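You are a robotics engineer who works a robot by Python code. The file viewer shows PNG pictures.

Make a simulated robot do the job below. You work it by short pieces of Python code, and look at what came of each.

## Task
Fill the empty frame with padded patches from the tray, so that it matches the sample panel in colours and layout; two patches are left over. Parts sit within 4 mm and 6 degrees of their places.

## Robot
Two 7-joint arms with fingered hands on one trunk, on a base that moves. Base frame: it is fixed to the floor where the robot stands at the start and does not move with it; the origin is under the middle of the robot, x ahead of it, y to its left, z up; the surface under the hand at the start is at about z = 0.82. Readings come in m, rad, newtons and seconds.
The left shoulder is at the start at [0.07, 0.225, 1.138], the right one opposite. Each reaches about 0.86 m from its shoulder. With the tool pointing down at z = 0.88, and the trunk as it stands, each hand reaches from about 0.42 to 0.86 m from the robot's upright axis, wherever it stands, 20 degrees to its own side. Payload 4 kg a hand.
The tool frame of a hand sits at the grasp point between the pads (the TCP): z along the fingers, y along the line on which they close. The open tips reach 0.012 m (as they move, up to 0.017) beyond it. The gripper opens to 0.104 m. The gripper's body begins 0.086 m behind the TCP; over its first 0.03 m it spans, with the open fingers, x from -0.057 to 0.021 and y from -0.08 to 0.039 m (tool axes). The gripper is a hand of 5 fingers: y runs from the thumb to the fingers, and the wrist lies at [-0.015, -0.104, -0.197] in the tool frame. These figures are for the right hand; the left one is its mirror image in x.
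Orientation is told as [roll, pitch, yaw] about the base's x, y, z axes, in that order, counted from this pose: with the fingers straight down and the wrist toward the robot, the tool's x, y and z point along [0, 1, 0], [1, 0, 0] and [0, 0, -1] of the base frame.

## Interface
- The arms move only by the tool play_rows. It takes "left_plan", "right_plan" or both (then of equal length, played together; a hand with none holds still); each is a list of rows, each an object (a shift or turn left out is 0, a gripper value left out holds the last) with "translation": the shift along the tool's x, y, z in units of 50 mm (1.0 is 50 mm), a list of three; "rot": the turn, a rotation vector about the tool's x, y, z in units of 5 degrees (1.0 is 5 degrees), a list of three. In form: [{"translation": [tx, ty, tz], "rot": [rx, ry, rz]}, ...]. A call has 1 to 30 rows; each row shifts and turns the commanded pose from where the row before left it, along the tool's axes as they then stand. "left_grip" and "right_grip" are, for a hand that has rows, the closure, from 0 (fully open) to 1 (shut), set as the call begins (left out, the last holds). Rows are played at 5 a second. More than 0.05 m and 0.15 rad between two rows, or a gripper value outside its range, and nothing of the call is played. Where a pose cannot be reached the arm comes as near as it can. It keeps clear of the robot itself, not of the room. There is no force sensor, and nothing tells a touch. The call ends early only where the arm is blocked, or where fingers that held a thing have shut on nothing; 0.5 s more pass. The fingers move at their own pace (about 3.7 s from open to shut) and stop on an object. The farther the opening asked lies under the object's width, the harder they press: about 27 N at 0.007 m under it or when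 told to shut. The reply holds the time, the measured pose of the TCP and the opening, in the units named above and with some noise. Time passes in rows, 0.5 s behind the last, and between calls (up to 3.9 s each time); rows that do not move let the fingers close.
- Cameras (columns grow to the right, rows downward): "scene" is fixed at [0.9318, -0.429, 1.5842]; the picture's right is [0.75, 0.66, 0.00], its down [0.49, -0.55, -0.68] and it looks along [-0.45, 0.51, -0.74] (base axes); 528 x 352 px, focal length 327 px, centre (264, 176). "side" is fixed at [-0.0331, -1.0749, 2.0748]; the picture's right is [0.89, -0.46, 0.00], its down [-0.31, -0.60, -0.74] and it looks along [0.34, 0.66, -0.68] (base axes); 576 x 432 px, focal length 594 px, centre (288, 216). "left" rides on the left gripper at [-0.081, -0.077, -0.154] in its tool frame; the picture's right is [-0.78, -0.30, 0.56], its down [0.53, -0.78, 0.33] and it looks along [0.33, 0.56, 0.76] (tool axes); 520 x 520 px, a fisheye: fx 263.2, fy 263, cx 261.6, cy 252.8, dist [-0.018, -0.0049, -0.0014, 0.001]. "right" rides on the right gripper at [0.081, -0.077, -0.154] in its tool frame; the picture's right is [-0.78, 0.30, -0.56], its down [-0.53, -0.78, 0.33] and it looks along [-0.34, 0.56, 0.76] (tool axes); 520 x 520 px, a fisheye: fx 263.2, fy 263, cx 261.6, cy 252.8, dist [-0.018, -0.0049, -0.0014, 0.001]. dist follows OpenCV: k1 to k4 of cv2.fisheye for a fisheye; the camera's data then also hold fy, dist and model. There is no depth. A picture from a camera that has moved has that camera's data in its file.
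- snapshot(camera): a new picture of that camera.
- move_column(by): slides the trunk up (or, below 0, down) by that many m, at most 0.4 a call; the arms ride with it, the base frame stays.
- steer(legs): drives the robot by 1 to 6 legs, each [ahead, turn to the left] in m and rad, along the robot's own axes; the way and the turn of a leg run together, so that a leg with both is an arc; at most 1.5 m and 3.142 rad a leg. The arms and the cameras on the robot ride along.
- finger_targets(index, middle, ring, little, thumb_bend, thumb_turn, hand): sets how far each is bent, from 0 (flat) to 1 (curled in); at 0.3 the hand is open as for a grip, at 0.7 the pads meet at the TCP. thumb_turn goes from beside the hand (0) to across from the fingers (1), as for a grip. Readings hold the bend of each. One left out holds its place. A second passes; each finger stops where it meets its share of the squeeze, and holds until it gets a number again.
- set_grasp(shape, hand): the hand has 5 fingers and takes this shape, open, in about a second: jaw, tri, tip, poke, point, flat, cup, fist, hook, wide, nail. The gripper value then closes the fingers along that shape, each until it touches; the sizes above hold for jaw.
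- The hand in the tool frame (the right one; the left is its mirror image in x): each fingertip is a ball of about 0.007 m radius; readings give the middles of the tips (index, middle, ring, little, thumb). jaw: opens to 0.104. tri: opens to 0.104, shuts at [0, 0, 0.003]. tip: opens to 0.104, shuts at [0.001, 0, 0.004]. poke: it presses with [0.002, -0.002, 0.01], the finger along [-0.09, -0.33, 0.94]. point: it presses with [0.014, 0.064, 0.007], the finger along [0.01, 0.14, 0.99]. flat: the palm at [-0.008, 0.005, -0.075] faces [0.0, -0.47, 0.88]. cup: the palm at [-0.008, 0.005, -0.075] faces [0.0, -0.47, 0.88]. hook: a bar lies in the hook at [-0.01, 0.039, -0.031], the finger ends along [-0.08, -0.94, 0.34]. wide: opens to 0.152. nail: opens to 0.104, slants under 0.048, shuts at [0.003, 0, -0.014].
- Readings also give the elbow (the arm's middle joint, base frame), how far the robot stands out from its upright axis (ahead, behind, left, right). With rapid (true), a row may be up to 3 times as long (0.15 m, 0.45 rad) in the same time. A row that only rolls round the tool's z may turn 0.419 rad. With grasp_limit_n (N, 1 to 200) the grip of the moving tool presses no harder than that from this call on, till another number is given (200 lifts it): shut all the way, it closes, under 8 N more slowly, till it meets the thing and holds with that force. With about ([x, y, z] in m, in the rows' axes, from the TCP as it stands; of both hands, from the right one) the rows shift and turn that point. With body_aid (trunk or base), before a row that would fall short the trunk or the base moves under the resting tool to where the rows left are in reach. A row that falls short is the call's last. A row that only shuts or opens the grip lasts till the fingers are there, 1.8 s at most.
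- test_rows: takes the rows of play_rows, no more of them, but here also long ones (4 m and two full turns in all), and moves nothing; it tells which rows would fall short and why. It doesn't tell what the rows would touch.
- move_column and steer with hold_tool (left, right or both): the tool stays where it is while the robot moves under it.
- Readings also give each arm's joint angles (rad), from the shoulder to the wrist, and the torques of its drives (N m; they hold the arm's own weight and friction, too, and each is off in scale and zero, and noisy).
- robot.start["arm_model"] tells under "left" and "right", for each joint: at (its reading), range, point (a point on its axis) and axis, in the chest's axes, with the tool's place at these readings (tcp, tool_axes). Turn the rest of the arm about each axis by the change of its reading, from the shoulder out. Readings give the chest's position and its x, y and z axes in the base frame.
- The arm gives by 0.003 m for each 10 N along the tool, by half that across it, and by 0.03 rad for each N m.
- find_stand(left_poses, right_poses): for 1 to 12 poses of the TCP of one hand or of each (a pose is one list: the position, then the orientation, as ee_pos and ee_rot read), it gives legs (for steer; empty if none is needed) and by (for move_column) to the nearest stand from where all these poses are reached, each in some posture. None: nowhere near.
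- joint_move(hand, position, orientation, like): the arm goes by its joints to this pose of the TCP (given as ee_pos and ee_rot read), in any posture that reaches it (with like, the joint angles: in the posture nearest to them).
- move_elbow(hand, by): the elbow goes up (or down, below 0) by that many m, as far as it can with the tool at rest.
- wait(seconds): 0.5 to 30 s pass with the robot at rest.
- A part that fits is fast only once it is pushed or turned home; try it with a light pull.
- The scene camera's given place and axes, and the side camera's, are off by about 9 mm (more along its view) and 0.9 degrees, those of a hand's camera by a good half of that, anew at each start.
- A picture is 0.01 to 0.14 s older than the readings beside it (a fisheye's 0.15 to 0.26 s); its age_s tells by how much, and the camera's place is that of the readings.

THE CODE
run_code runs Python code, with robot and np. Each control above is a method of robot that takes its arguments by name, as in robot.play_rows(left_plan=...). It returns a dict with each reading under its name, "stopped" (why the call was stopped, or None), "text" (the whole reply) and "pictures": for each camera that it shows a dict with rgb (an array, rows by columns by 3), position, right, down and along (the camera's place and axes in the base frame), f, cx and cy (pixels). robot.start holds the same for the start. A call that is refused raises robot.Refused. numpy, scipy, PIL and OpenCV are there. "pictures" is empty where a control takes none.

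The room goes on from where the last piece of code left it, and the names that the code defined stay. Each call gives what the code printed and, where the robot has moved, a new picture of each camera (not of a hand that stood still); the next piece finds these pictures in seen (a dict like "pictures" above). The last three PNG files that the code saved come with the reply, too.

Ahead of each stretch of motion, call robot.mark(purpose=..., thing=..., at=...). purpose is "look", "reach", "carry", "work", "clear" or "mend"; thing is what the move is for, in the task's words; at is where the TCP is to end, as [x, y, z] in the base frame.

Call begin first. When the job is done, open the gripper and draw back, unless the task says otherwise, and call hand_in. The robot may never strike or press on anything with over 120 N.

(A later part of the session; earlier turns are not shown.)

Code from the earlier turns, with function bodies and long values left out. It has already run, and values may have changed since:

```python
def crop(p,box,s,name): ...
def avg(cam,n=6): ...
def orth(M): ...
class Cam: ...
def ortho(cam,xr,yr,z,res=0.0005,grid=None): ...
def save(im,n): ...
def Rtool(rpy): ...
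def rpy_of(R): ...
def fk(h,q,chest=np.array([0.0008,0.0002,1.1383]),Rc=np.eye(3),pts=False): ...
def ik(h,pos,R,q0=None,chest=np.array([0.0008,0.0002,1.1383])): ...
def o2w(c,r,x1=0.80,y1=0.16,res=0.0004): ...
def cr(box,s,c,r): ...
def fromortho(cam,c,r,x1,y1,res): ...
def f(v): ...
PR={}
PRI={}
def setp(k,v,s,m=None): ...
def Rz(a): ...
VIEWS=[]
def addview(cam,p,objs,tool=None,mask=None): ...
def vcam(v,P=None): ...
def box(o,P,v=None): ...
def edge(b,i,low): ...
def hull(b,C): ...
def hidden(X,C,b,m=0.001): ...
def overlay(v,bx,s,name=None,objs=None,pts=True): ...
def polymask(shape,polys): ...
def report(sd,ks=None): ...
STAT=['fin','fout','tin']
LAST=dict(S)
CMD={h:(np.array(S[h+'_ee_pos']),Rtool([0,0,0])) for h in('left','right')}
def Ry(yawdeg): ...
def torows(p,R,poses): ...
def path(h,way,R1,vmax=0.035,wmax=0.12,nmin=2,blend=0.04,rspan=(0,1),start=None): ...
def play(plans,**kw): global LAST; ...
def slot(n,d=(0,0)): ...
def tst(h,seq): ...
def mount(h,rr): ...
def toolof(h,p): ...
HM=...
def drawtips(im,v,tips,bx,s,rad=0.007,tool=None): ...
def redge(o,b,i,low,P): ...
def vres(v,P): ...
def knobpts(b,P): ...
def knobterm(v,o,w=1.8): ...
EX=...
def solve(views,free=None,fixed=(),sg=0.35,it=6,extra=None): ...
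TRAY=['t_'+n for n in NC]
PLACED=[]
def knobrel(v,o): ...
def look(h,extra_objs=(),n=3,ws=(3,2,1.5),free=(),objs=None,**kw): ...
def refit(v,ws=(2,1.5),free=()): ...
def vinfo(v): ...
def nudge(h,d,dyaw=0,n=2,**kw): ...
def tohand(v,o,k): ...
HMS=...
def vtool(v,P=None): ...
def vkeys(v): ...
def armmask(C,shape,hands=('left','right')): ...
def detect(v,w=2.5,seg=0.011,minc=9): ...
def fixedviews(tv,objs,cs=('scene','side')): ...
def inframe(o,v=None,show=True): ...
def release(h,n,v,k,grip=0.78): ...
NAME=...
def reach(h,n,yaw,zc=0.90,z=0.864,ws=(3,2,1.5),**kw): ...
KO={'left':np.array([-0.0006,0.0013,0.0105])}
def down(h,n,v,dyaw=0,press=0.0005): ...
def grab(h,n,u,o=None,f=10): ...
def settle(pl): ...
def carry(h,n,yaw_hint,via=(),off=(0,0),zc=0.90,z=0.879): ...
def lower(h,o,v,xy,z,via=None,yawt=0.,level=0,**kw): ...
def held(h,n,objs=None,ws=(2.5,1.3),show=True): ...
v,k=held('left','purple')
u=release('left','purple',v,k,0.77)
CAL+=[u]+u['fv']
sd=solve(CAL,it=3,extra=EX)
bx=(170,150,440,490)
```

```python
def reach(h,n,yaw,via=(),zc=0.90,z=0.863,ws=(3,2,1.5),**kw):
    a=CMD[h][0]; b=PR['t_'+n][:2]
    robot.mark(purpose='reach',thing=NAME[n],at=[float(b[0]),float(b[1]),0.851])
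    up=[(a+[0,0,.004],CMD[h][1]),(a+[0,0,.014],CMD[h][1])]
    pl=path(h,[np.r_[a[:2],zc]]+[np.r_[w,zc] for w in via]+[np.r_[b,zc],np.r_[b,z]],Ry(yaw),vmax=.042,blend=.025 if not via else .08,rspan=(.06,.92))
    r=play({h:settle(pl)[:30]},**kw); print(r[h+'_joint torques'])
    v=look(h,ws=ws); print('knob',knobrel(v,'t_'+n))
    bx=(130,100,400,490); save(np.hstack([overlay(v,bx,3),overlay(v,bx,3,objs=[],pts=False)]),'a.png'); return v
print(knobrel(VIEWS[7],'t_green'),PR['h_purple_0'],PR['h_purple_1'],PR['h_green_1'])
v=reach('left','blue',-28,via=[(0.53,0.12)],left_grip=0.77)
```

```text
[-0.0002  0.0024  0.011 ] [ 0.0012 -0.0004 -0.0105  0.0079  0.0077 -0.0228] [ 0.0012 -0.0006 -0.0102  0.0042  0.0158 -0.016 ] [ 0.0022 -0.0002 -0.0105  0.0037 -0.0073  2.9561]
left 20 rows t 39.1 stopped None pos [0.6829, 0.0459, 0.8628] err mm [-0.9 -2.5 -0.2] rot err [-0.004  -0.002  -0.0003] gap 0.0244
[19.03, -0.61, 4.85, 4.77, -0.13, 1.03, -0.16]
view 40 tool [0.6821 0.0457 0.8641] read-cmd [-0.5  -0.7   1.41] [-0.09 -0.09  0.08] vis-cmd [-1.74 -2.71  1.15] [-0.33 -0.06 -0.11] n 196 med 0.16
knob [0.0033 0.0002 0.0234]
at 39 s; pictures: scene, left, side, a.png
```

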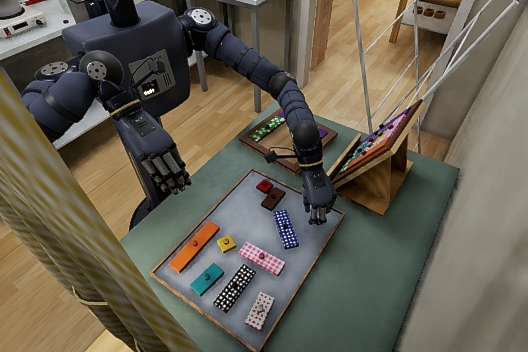

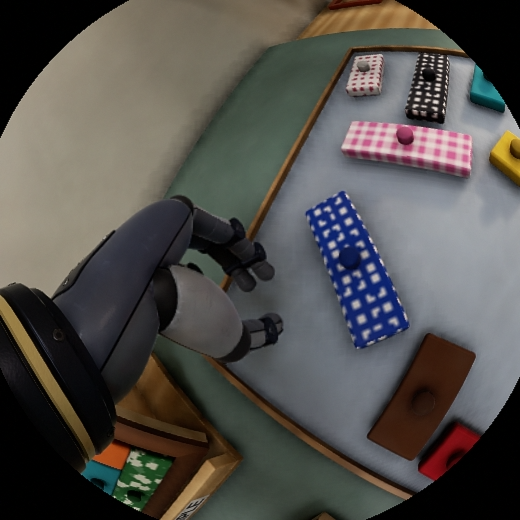

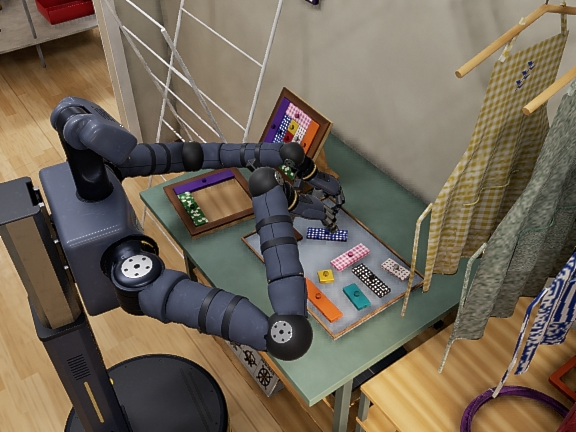

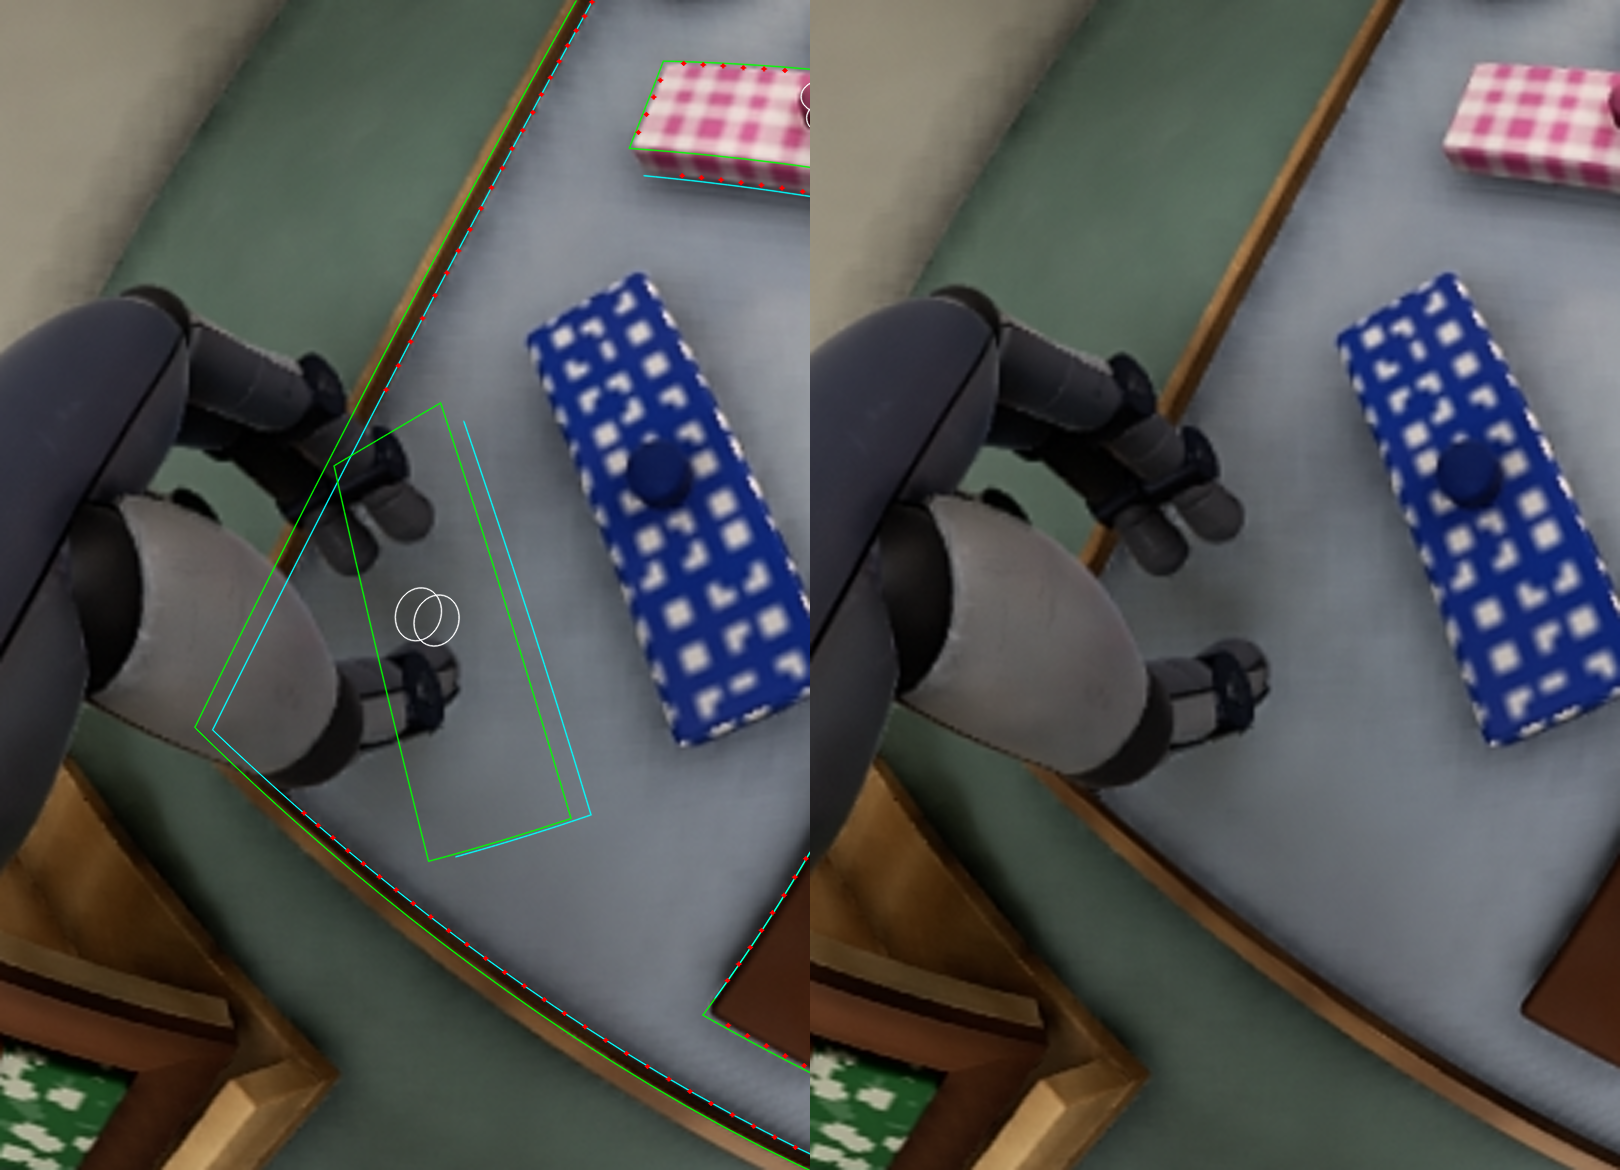

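```python
def rename(o,new):
    PR[new]=PR[o].copy(); PRI[new]=PRI[o]
    for w in VIEWS:
        if o in w['objs']: w['objs'][w['objs'].index(o)]=new; w['meas']=[((new,)+m[1:] if m[0]==o else m) for m in w['meas']]
rename('t_blue','t_blue_old'); v['objs'][v['objs'].index('t_blue_old')]='t_blue'
C=vcam(v); zt=PR['geo'][2]+PR['geo'][3]; Q=C.onz(np.array([(305,213),(344,190),(409,326),(357,349.)]),zt); d=(Q[0]+Q[1]-Q[2]-Q[3])
setp('t_blue',np.r_[Q.mean(0)[:2],np.arctan2(d[1],d[0])],[.02,.02,.3]); refit(v,(3,2,1.5),['t_blue']); print(PR['t_blue'],PR['t_blue_old'],knobrel(v,'t_blue'))
def checkall(show=True):
    "compare every thing with the fixed cameras"
    objs=STAT+TRAY+PLACED; fv=fixedviews(None,objs)
    for w in fv:
        rr=vres(w,PR); i=0; D={}
        for m in w['meas']: n=len(m[3]); D.setdefault(m[0],[]).extend(rr[i:i+n]); i+=n
        print(w['cam'],' '.join('%s:%d/%.2f'%(o,len(D.get(o,[])),np.median(np.abs(D.get(o,[9])))) for o in objs))
    if show: overlay(fv[0],(140,95,360,352),4,'c.png',pts=False)
    return fv
fv=checkall(); overlay(v,(220,30,520,490),3,'a.png');
```

```text
view 40 tool [0.6821 0.0457 0.8642] read-cmd [-0.5  -0.7   1.41] [-0.09 -0.09  0.08] vis-cmd [-1.75 -2.73  1.18] [-0.32 -0.08 -0.12] n 230 med 0.18
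[ 0.6514 -0.0118 -0.5984] [ 0.6838  0.0484 -0.5844] [-0.0651 -0.0001  0.0237]
scene fin:2/0.30 fout:10/0.13 tin:51/0.16 t_pink:16/0.11 t_orange:26/0.16 t_blue:11/0.66 t_yellow:6/0.31 t_red:2/0.19 t_white:9/0.12 t_teal:16/0.10 t_brown:11/0.13 t_black:22/0.21 f_green:8/0.10 f_purple:0/9.00
side fin:6/0.17 fout:3/0.12 tin:42/0.07 t_pink:14/0.10 t_orange:16/0.05 t_blue:6/0.40 t_yellow:5/0.21 t_red:0/9.00 t_white:7/0.16 t_teal:12/0.03 t_brown:0/9.00 t_black:14/0.13 f_green:9/0.14 f_purple:12/0.23
at 39 s; pictures: c.png, a.png
```

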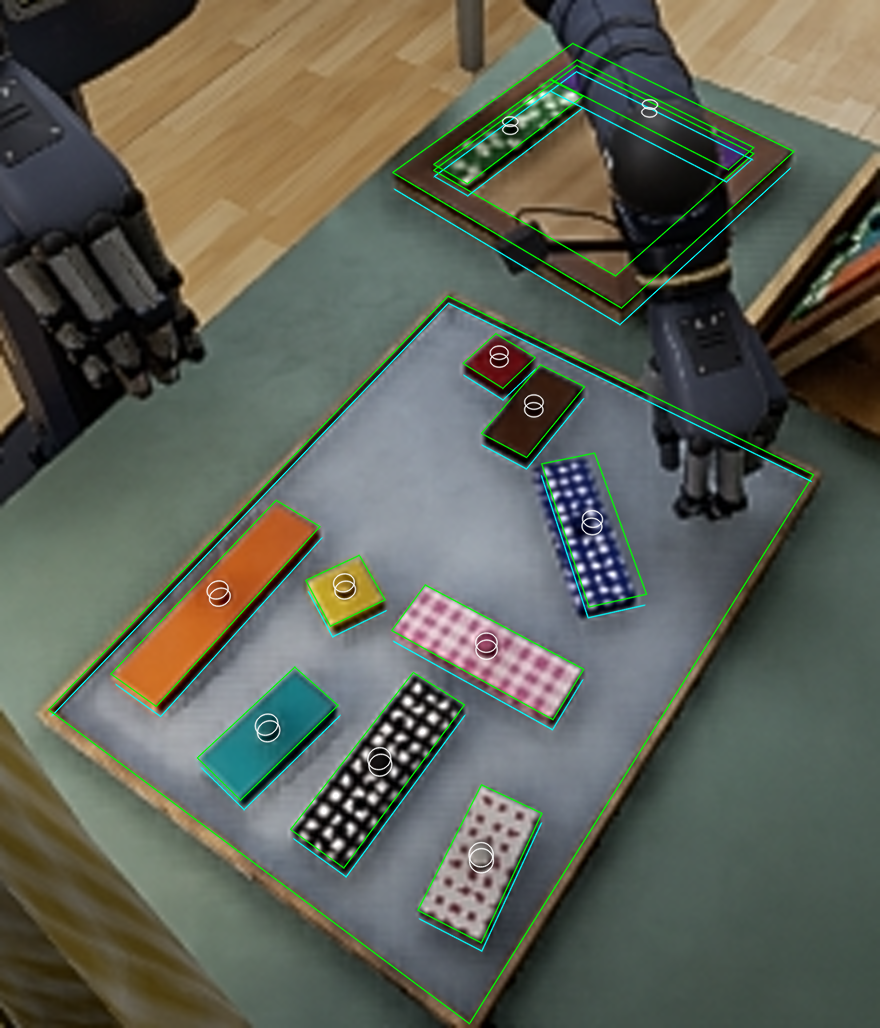

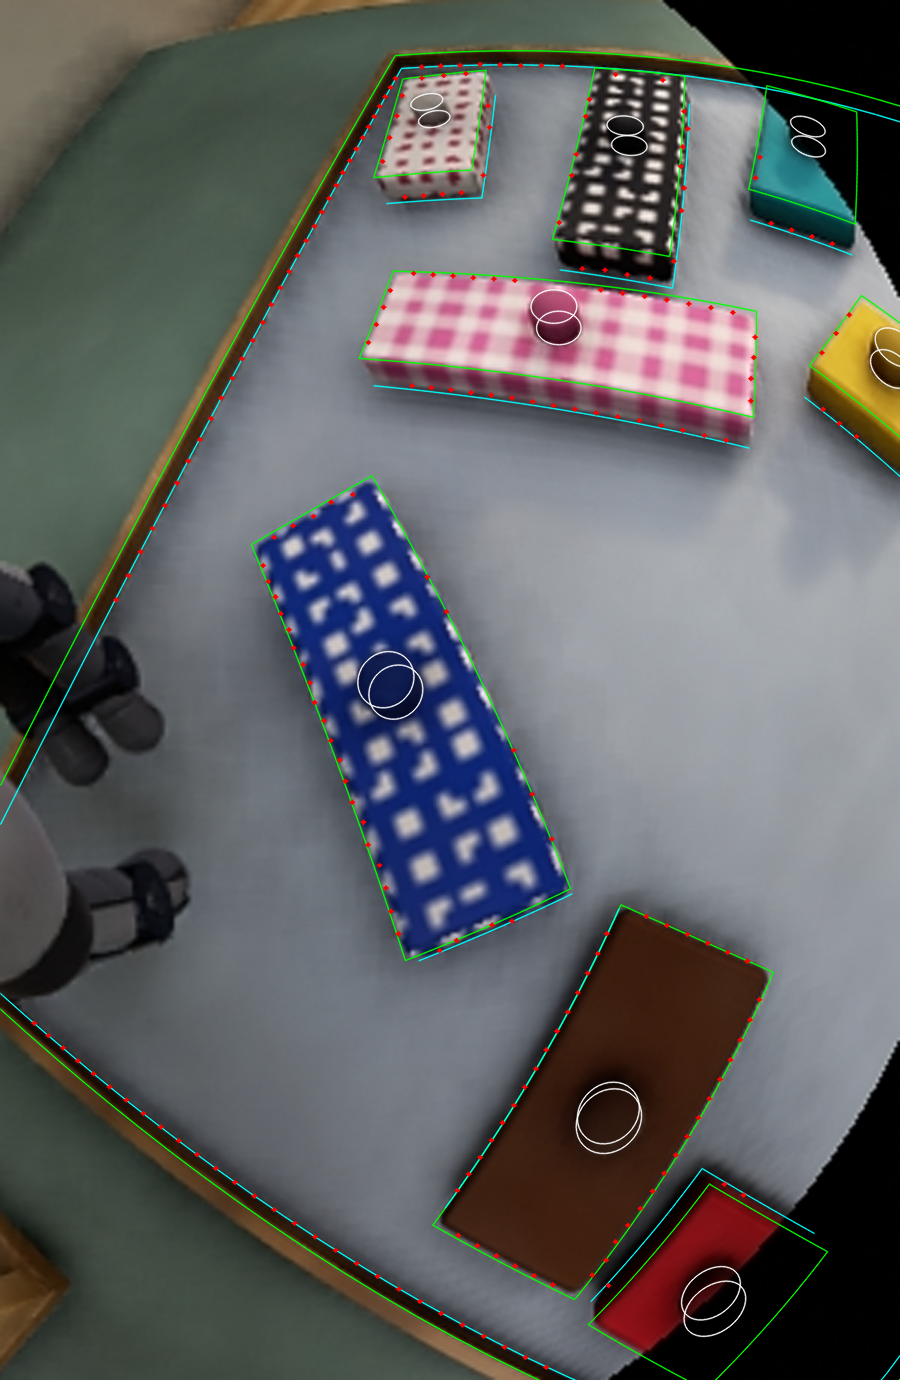

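```python
LAST=robot.wait(seconds=1.0)
rename('t_blue','t_blue_mid')
v=look('left',objs=STAT+[o for o in TRAY if o!='t_blue']+PLACED); v['objs'].append('t_blue')
fv=checkall(); overlay(v,(220,30,520,490),3,'a.png');
```

```text
view 43 tool [0.6829 0.0462 0.8631] read-cmd [-0.67 -0.72  1.63] [-0.1  -0.11  0.09] vis-cmd [-1.   -2.25  0.13] [-0.31 -0.09 -0.06] n 193 med 0.17
scene fin:2/0.30 fout:10/0.13 tin:51/0.15 t_pink:16/0.11 t_orange:26/0.16 t_blue:11/0.66 t_yellow:6/0.31 t_red:2/0.18 t_white:9/0.12 t_teal:16/0.11 t_brown:11/0.13 t_black:22/0.21 f_green:8/0.10 f_purple:0/9.00
side fin:6/0.17 fout:3/0.11 tin:42/0.07 t_pink:14/0.10 t_orange:16/0.05 t_blue:6/0.40 t_yellow:5/0.21 t_red:0/9.00 t_white:7/0.16 t_teal:12/0.03 t_brown:0/9.00 t_black:14/0.13 f_green:9/0.11 f_purple:12/0.24
at 40 s; pictures: scene, side, c.png, a.png
```

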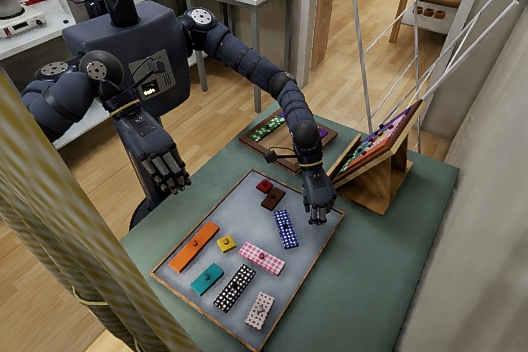

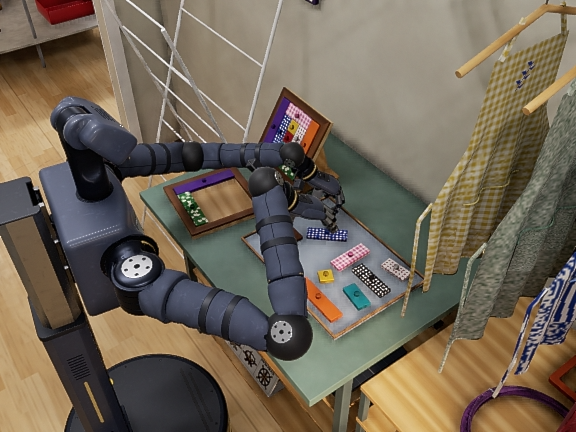

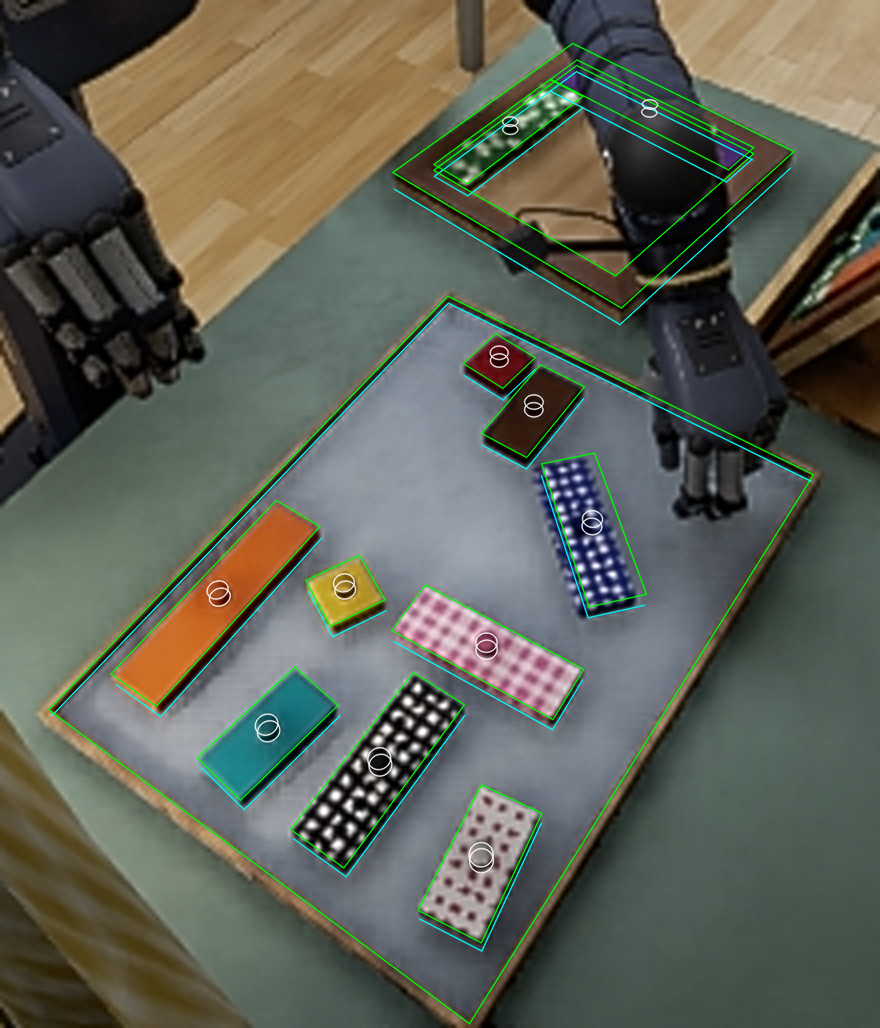

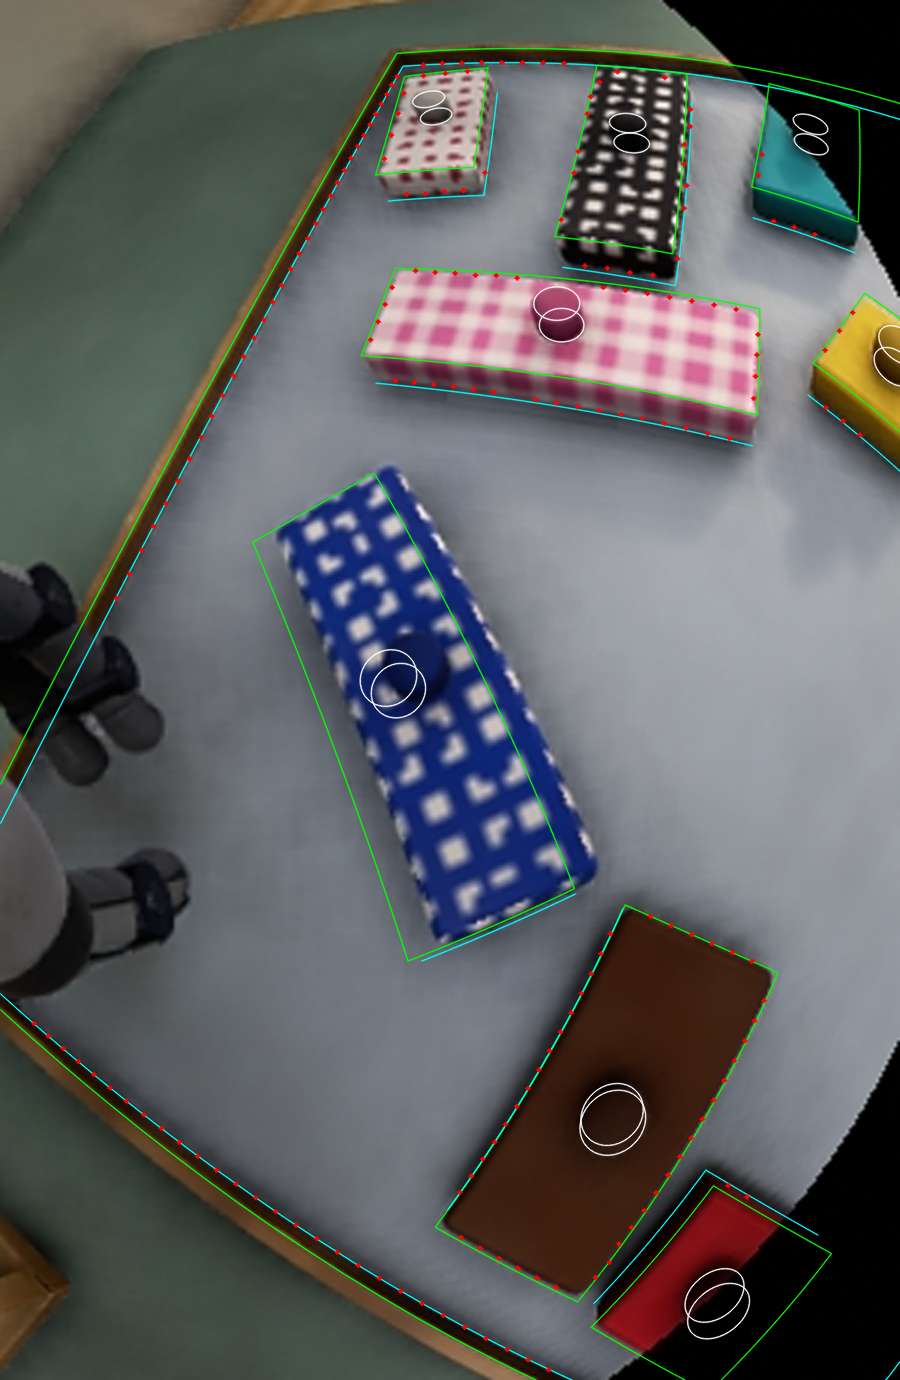

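```python
C=vcam(v); Q=C.onz(np.array([cr((220,30),3,*q) for q in[(275,528),(397,461),(600,872),(435,945)]]),zt); d=(Q[0]+Q[1]-Q[2]-Q[3])
setp('t_blue',np.r_[Q.mean(0)[:2],np.arctan2(d[1],d[0])],[.02,.02,.3]); refit(v,(1.5,1.2),['t_blue']); print(PR['t_blue'])
KO['left']=np.array([-0.0004,0.0017,0.0107])
p,R=CMD['left']; t=p+R@(knobrel(v,'t_blue')-KO['left'])
robot.mark(purpose='reach',thing=NAME['blue'],at=[float(x) for x in t])
r=play({'left':settle(path('left',[np.r_[(p[:2]+t[:2]*2)/3,0.872],np.r_[t[:2],0.870],np.r_[t[:2],0.861]],R,vmax=.025,blend=.02))}); print(r['left_joint torques'])
v=look('left'); print(knobrel(v,'t_blue'))
bx=(170,150,440,490); save(np.hstack([overlay(v,bx,3),overlay(v,bx,3,objs=[],pts=False)]),'a.png')
```

```text
view 43 tool [0.6829 0.0462 0.8631] read-cmd [-0.67 -0.72  1.63] [-0.1  -0.11  0.09] vis-cmd [-1.   -2.25  0.13] [-0.3  -0.1  -0.05] n 237 med 0.19
[ 0.648  -0.0178 -0.5982]
left 6 rows t 41.6 stopped None pos [0.6475, -0.017, 0.8607] err mm [-0.2 -2.7 -0.3] rot err [-0.004  -0.002  -0.0003] gap 0.0244
[19.12, -0.83, 5.42, 5.0, -0.11, 0.98, -0.16]
view 46 tool [ 0.6474 -0.0175  0.8604] read-cmd [ 0.56 -2.45  0.11] [-0.16 -0.17 -0.05] vis-cmd [-0.31 -3.2  -0.6 ] [-0.21 -0.13 -0.09] n 266 med 0.17
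[0.0001 0.0006 0.0197]
at 42 s; pictures: scene, left, side, a.png
```

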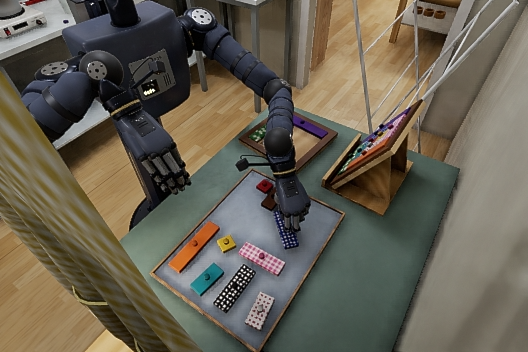

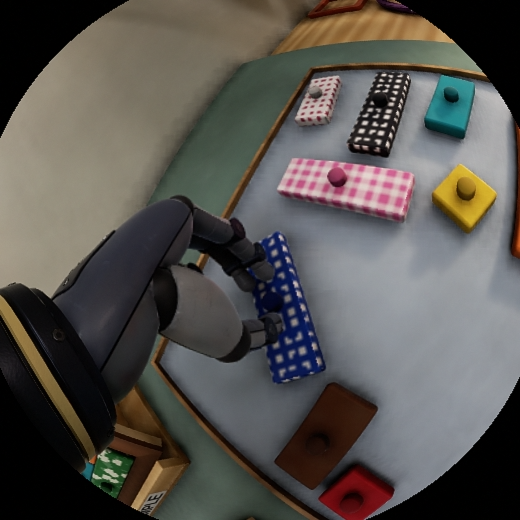

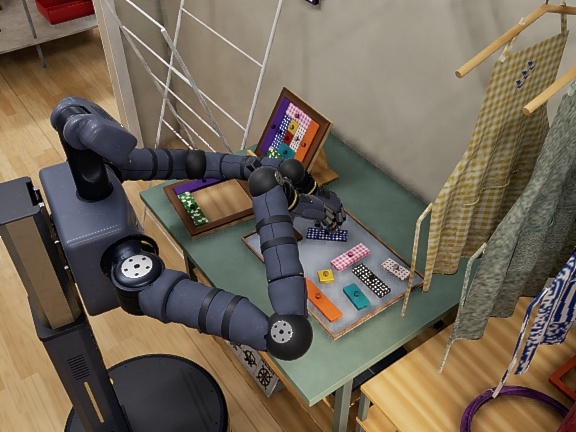

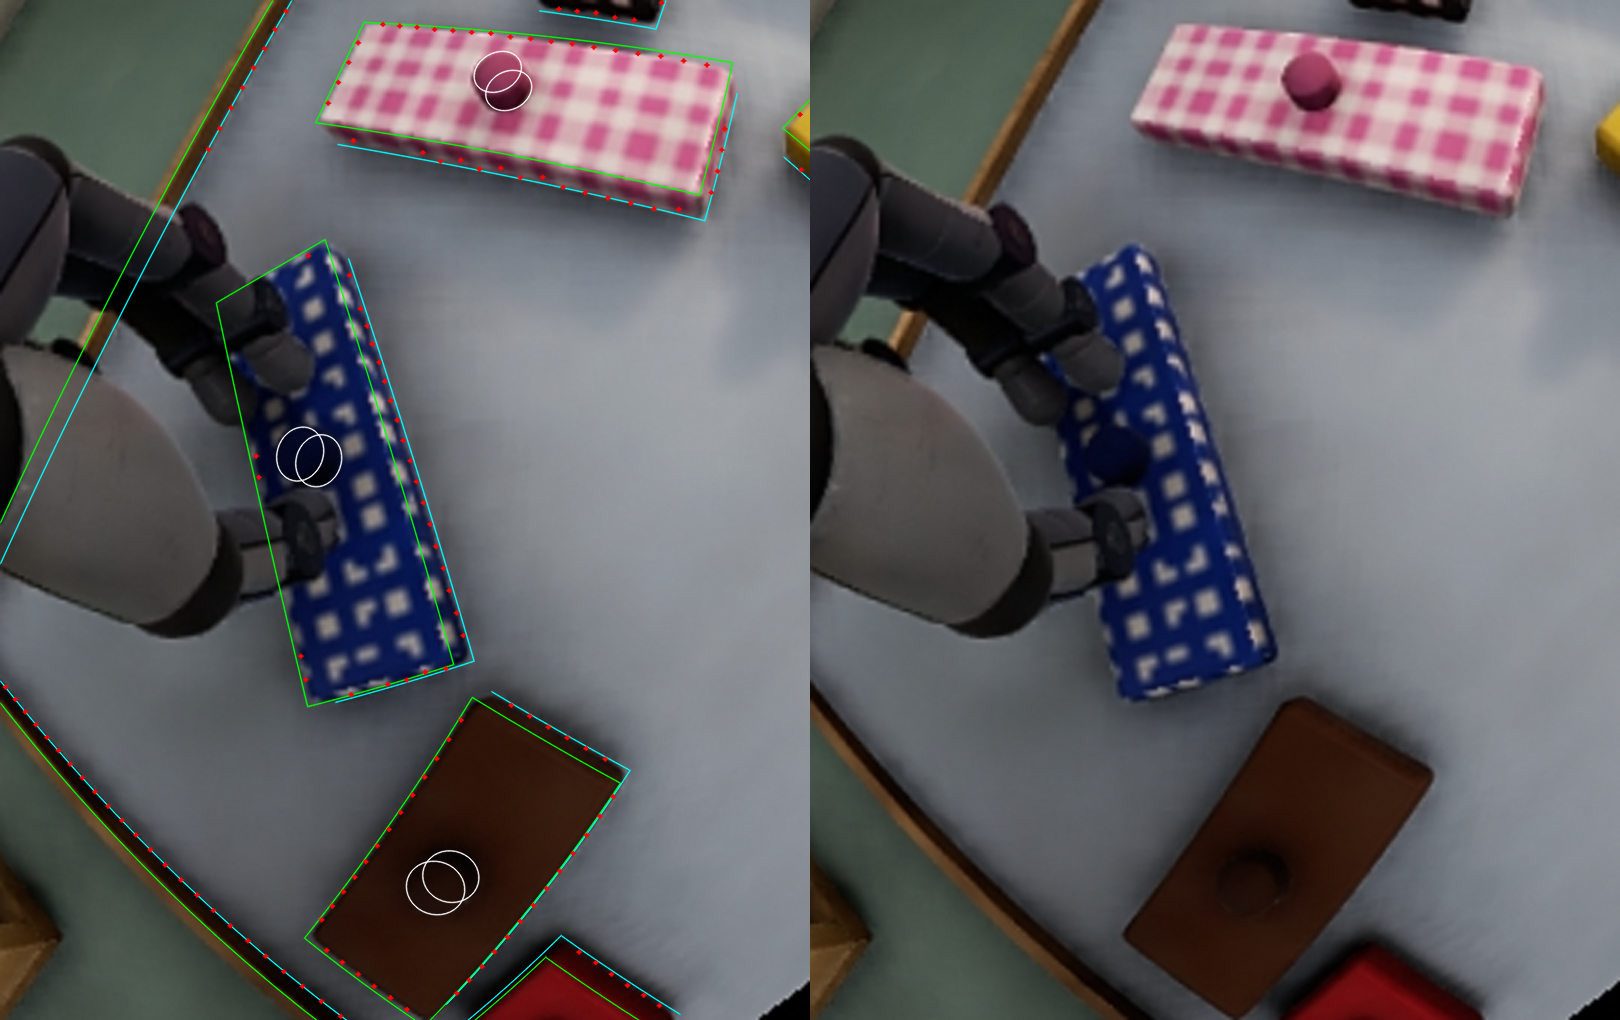

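```python
CAL+=[v]
u=down('left','blue',v,press=0.0006)
rel=knobrel(u,'t_blue'); assert np.abs(rel-KO['left']).max()<0.0017
v=grab('left','blue',u); assert 0.004<LAST['left_finger_gap']<0.012
v,k=carry('left','blue',5,via=[(0.49,0.12)],off=(3,-1),z=0.881)
```

```text
left 2 rows t 42.3 stopped None pos [0.6477, -0.0161, 0.8518] err mm [ 0.8 -2.8  0.4] rot err [-0.004  -0.002  -0.0003] gap 0.0244
[18.26, -1.08, 4.79, 5.79, -0.2, 1.06, -0.03] [[-0.0087, 0.0175, 0.0039], [0.0091, 0.0187, 0.0038], [0.0248, -0.007, -0.0548], [0.037, -0.0089, -0.0618], [-0.0003, -0.0195, 0.0034]]
view 47 tool [ 0.6473 -0.0168  0.8533] read-cmd [-0.04 -2.44  1.93] [-0.17 -0.08 -0.02] vis-cmd [ 0.34 -3.5   1.86] [-0.22 -0.14 -0.11] n 268 med 0.18
knob [-0.0005  0.001   0.0126]
Traceback (most recent call last):
  File "code39", line 4, in <module>
    rel=knobrel(u,'t_blue'); assert np.abs(rel-KO['left']).max()<0.0017
                                    ^^^^^^^^^^^^^^^^^^^^^^^^^^^^^^^^^^^
AssertionError
at 42 s; pictures: scene, left, side
```

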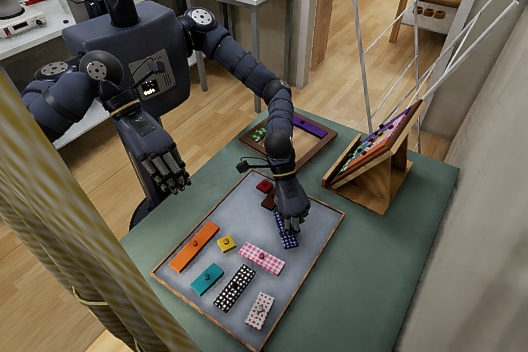

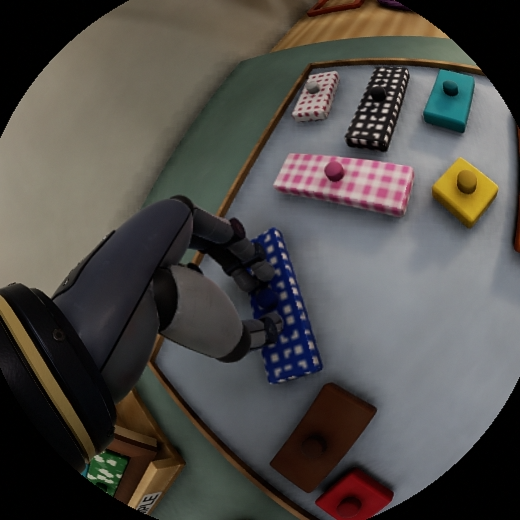

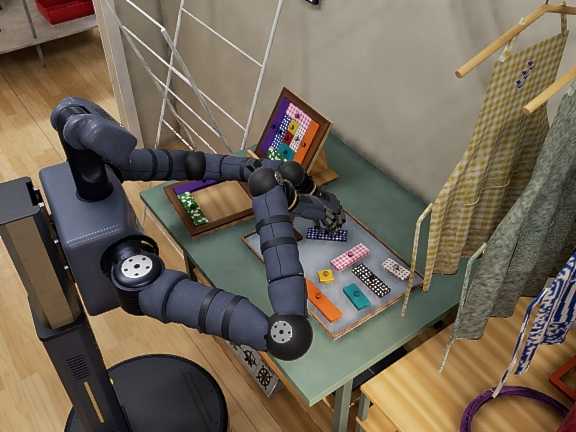

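```python
def down(h,n,v,dyaw=0,press=0.0007):
    p,R=CMD[h]; D=Rz(np.radians(dyaw)); d=R@knobrel(v,'t_'+n)-D@R@KO[h]-[0,0,press]
    r=play({h:settle(path(h,[p+d],D@R,vmax=.007,nmin=2))}); print(r[h+'_joint torques'],r[h+'_fingertips'])
    u=look(h); print('knob',knobrel(u,'t_'+n)); return u
def grab(h,n,u,o=None,f=10):
    r=play({h:[CMD[h]]},**{h+'_grip':1.0},grasp_limit_n=f); print(r[h+'_fingertips'],r[h+'_joint torques'])
    k='h_%s_0'%n; tohand(u,o or 't_'+n,k); TRAY.remove('t_'+n); HM[h]=HMS[h]
    v=look(h); PR[k][2]=PR['geo'][2]+PR['geo'][3]-vtool(v)[0][2]; setp(k,PR[k],[.002,.002,.0002,.005,.005,.1])
    v['objs'].append(k); refit(v,(4,2.5,1.5),[k]); report(v['sd'],[k]); return v
v=grab('left','blue',u); assert 0.004<LAST['left_finger_gap']<0.012 and PR['h_blue_0'][2]>-0.012
v,k=carry('left','blue',5,via=[(0.49,0.12)],off=(3,-1),z=0.881)
```

```text
left 1 rows t 44.0 stopped None pos [0.6477, -0.0161, 0.8516] err mm [ 0.8 -2.8  0.2] rot err [-0.004  -0.004  -0.0003] gap 0.0075
[[-0.0087, 0.0074, 0.0043], [0.0088, 0.0085, 0.0039], [0.0251, -0.0071, -0.0598], [0.0359, -0.0077, -0.0671], [-0.0009, -0.013, 0.0016]] [18.45, -0.95, 5.33, 4.95, -0.2, 1.01, -0.07]
view 48 tool [ 0.6471 -0.0166  0.8521] read-cmd [-0.04 -2.58  1.82] [-0.18 -0.09 -0.02] vis-cmd [ 0.13 -3.3   0.63] [-0.24 -0.16 -0.1 ] n 237 med 0.15
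view 48 tool [ 0.6471 -0.0166  0.852 ] read-cmd [-0.04 -2.58  1.82] [-0.18 -0.09 -0.02] vis-cmd [ 0.12 -3.26  0.61] [-0.25 -0.16 -0.1 ] n 260 med 0.16
h_blue_0 [  0.43   1.29 -11.45   2.62   5.68 -92.58] +- [0.14 0.13 0.19 4.9  4.56 3.2 ]
yaw 6.294109213480283
left 22 rows t 48.8 stopped None pos [0.4134, 0.3191, 0.8812] err mm [-1.4 -2.6  0.2] rot err [-0.001   0.004   0.0021] gap 0.0074
[[-0.0087, 0.0074, 0.0043], [0.0088, 0.0085, 0.0039], [0.0252, -0.0041, -0.0664], [0.0365, -0.0049, -0.0711], [-0.0009, -0.013, 0.0016]] [7.32, 8.12, 5.34, 1.38, -0.4, 0.24, -0.09]
view 49 tool [0.4131 0.3184 0.8809] read-cmd [-1.77 -2.94 -0.35] [ 0.13  0.21 -0.  ] vis-cmd [-1.72 -3.25 -0.1 ] [ 0.08  0.1  -0.04] n 310 med 0.11
h_blue_1 [  -0.17    2.38  -10.58  -26.11   -8.59 -146.96] +- [ 0.16  0.16  0.19 16.1  13.35  6.79]
h_blue_1 bottom centre [ 0.63 36.51 19.37] yaw -3.15 tilt [-0.5  1.4] x [-60.   61.3] y [13.6 59.4] z [18.3 20.5] wall 100.21
at 49 s; pictures: scene, left, side, a.png
```

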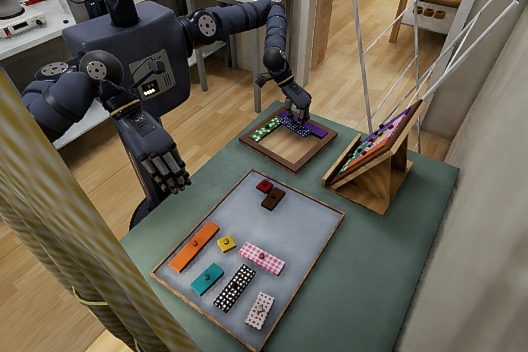

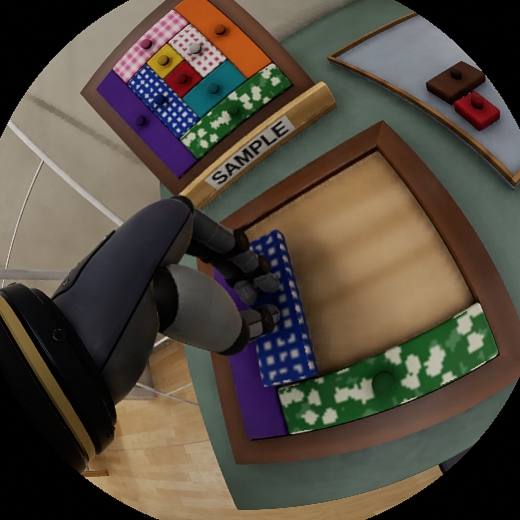

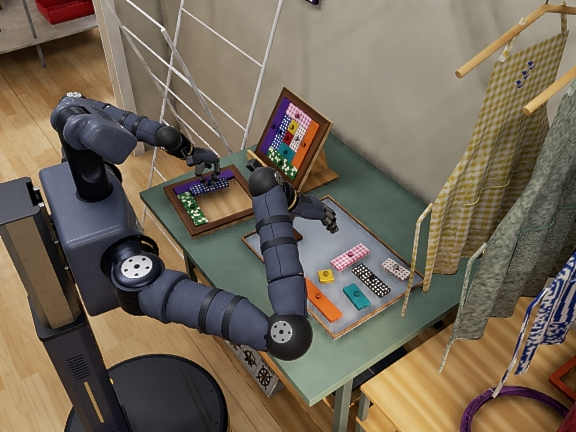

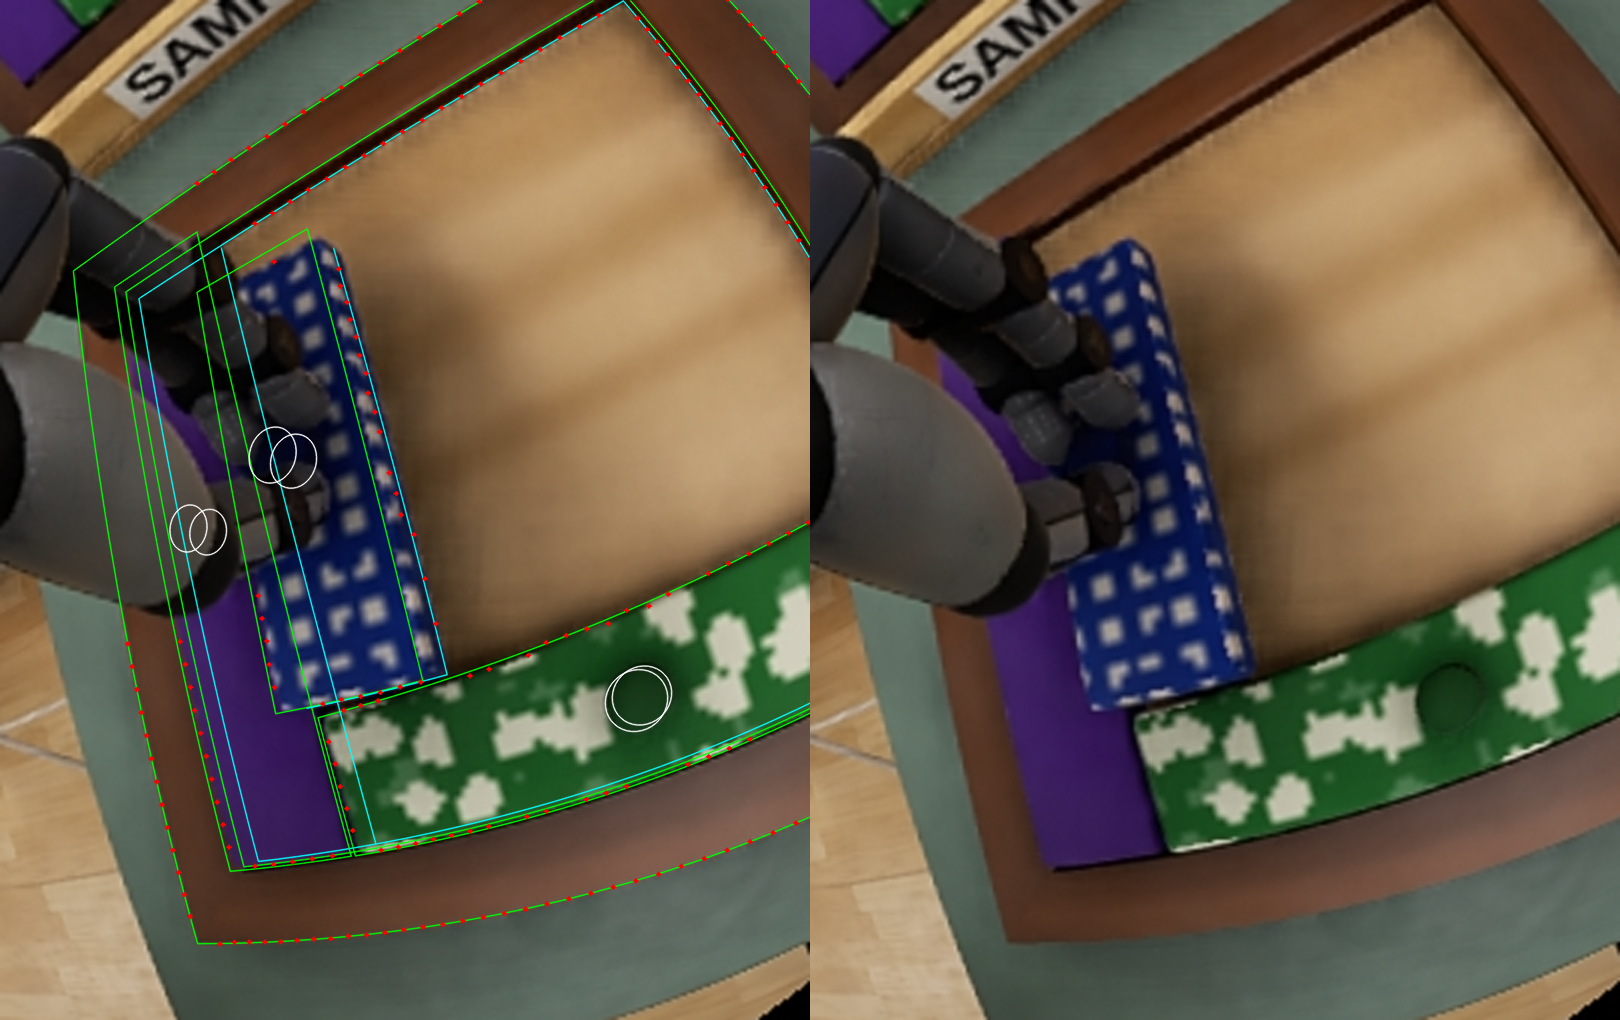

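```python
def held(h,n,objs=None,ws=(2.5,1.3),show=True):
    i=max(int(k.split('_')[2]) for k in PR if k.startswith('h_'+n+'_')); k='h_%s_%d'%(n,i+1); old=PR['h_%s_%d'%(n,i)]
    setp(k,old,[.001,.001,.0003,.02,.02,.05],np.r_[old[:2],PR['h_%s_0'%n][2],0,0,old[5]])
    v=look(h,[k],free=[k],objs=objs,ws=ws); fv=fixedviews(v,['fin','fout',k]+PLACED); v['fv']=fv
    sd=solve([v]+fv,free=['v%d'%v['id'],k],it=4); report(sd,[k]); inframe(k,v)
    if show:
        bx=(170,150,440,490) if h=='left' else (80,150,350,490)
        save(np.hstack([overlay(v,bx,3),overlay(v,bx,3,objs=[],pts=False)]),'a.png')
    return v,k
v,k=held('left','blue')
r=lower('left',k,v,(1.2,38.6),4.5,via=17)
v,k=held('left','blue')
```

```text
view 52 tool [0.4131 0.3184 0.8809] read-cmd [-1.77 -2.94 -0.35] [ 0.13  0.21 -0.  ] vis-cmd [-1.74 -3.25 -0.1 ] [ 0.08  0.09 -0.04] n 313 med 0.1
h_blue_2 [  -0.13    3.15  -11.43  -51.17  -27.35 -169.63] +- [ 0.12  0.14  0.28 14.08 13.65  5.95]
h_blue_2 bottom centre [ 0.87 36.96 18.54] yaw -4.41 tilt [-1.7  2.7] x [-60.1  61.9] y [12.8 61.1] z [15.6 21.4] wall 100.21
move [  0.49   1.66 -14.04] yaw 4.41
left 7 rows t 50.5 stopped None pos [0.4142, 0.322, 0.8654] err mm [-1.1 -1.3 -1.6] rot err [0.002  0.002  0.0012] gap 0.0072
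[6.12, 8.86, 4.99, 1.82, -0.55, 0.17, -0.09]
view 55 tool [0.4144 0.3212 0.8666] read-cmd [-1.84 -1.36  1.04] [ 0.14  0.12 -0.09] vis-cmd [-0.91 -2.12 -0.33] [ 0.05  0.11 -0.16] n 315 med 0.12
h_blue_3 [   0.14    3.1   -11.86  -30.56  -16.52 -179.7 ] +- [ 0.12  0.14  0.28 13.67 12.89  5.73]
h_blue_3 bottom centre [ 2.13 39.96  3.8 ] yaw -0.73 tilt [-1.1  1.5] x [-57.8  62.1] y [19.5 60.4] z [2.1 5.5] wall 100.21
at 51 s; pictures: scene, left, side, a.png
```

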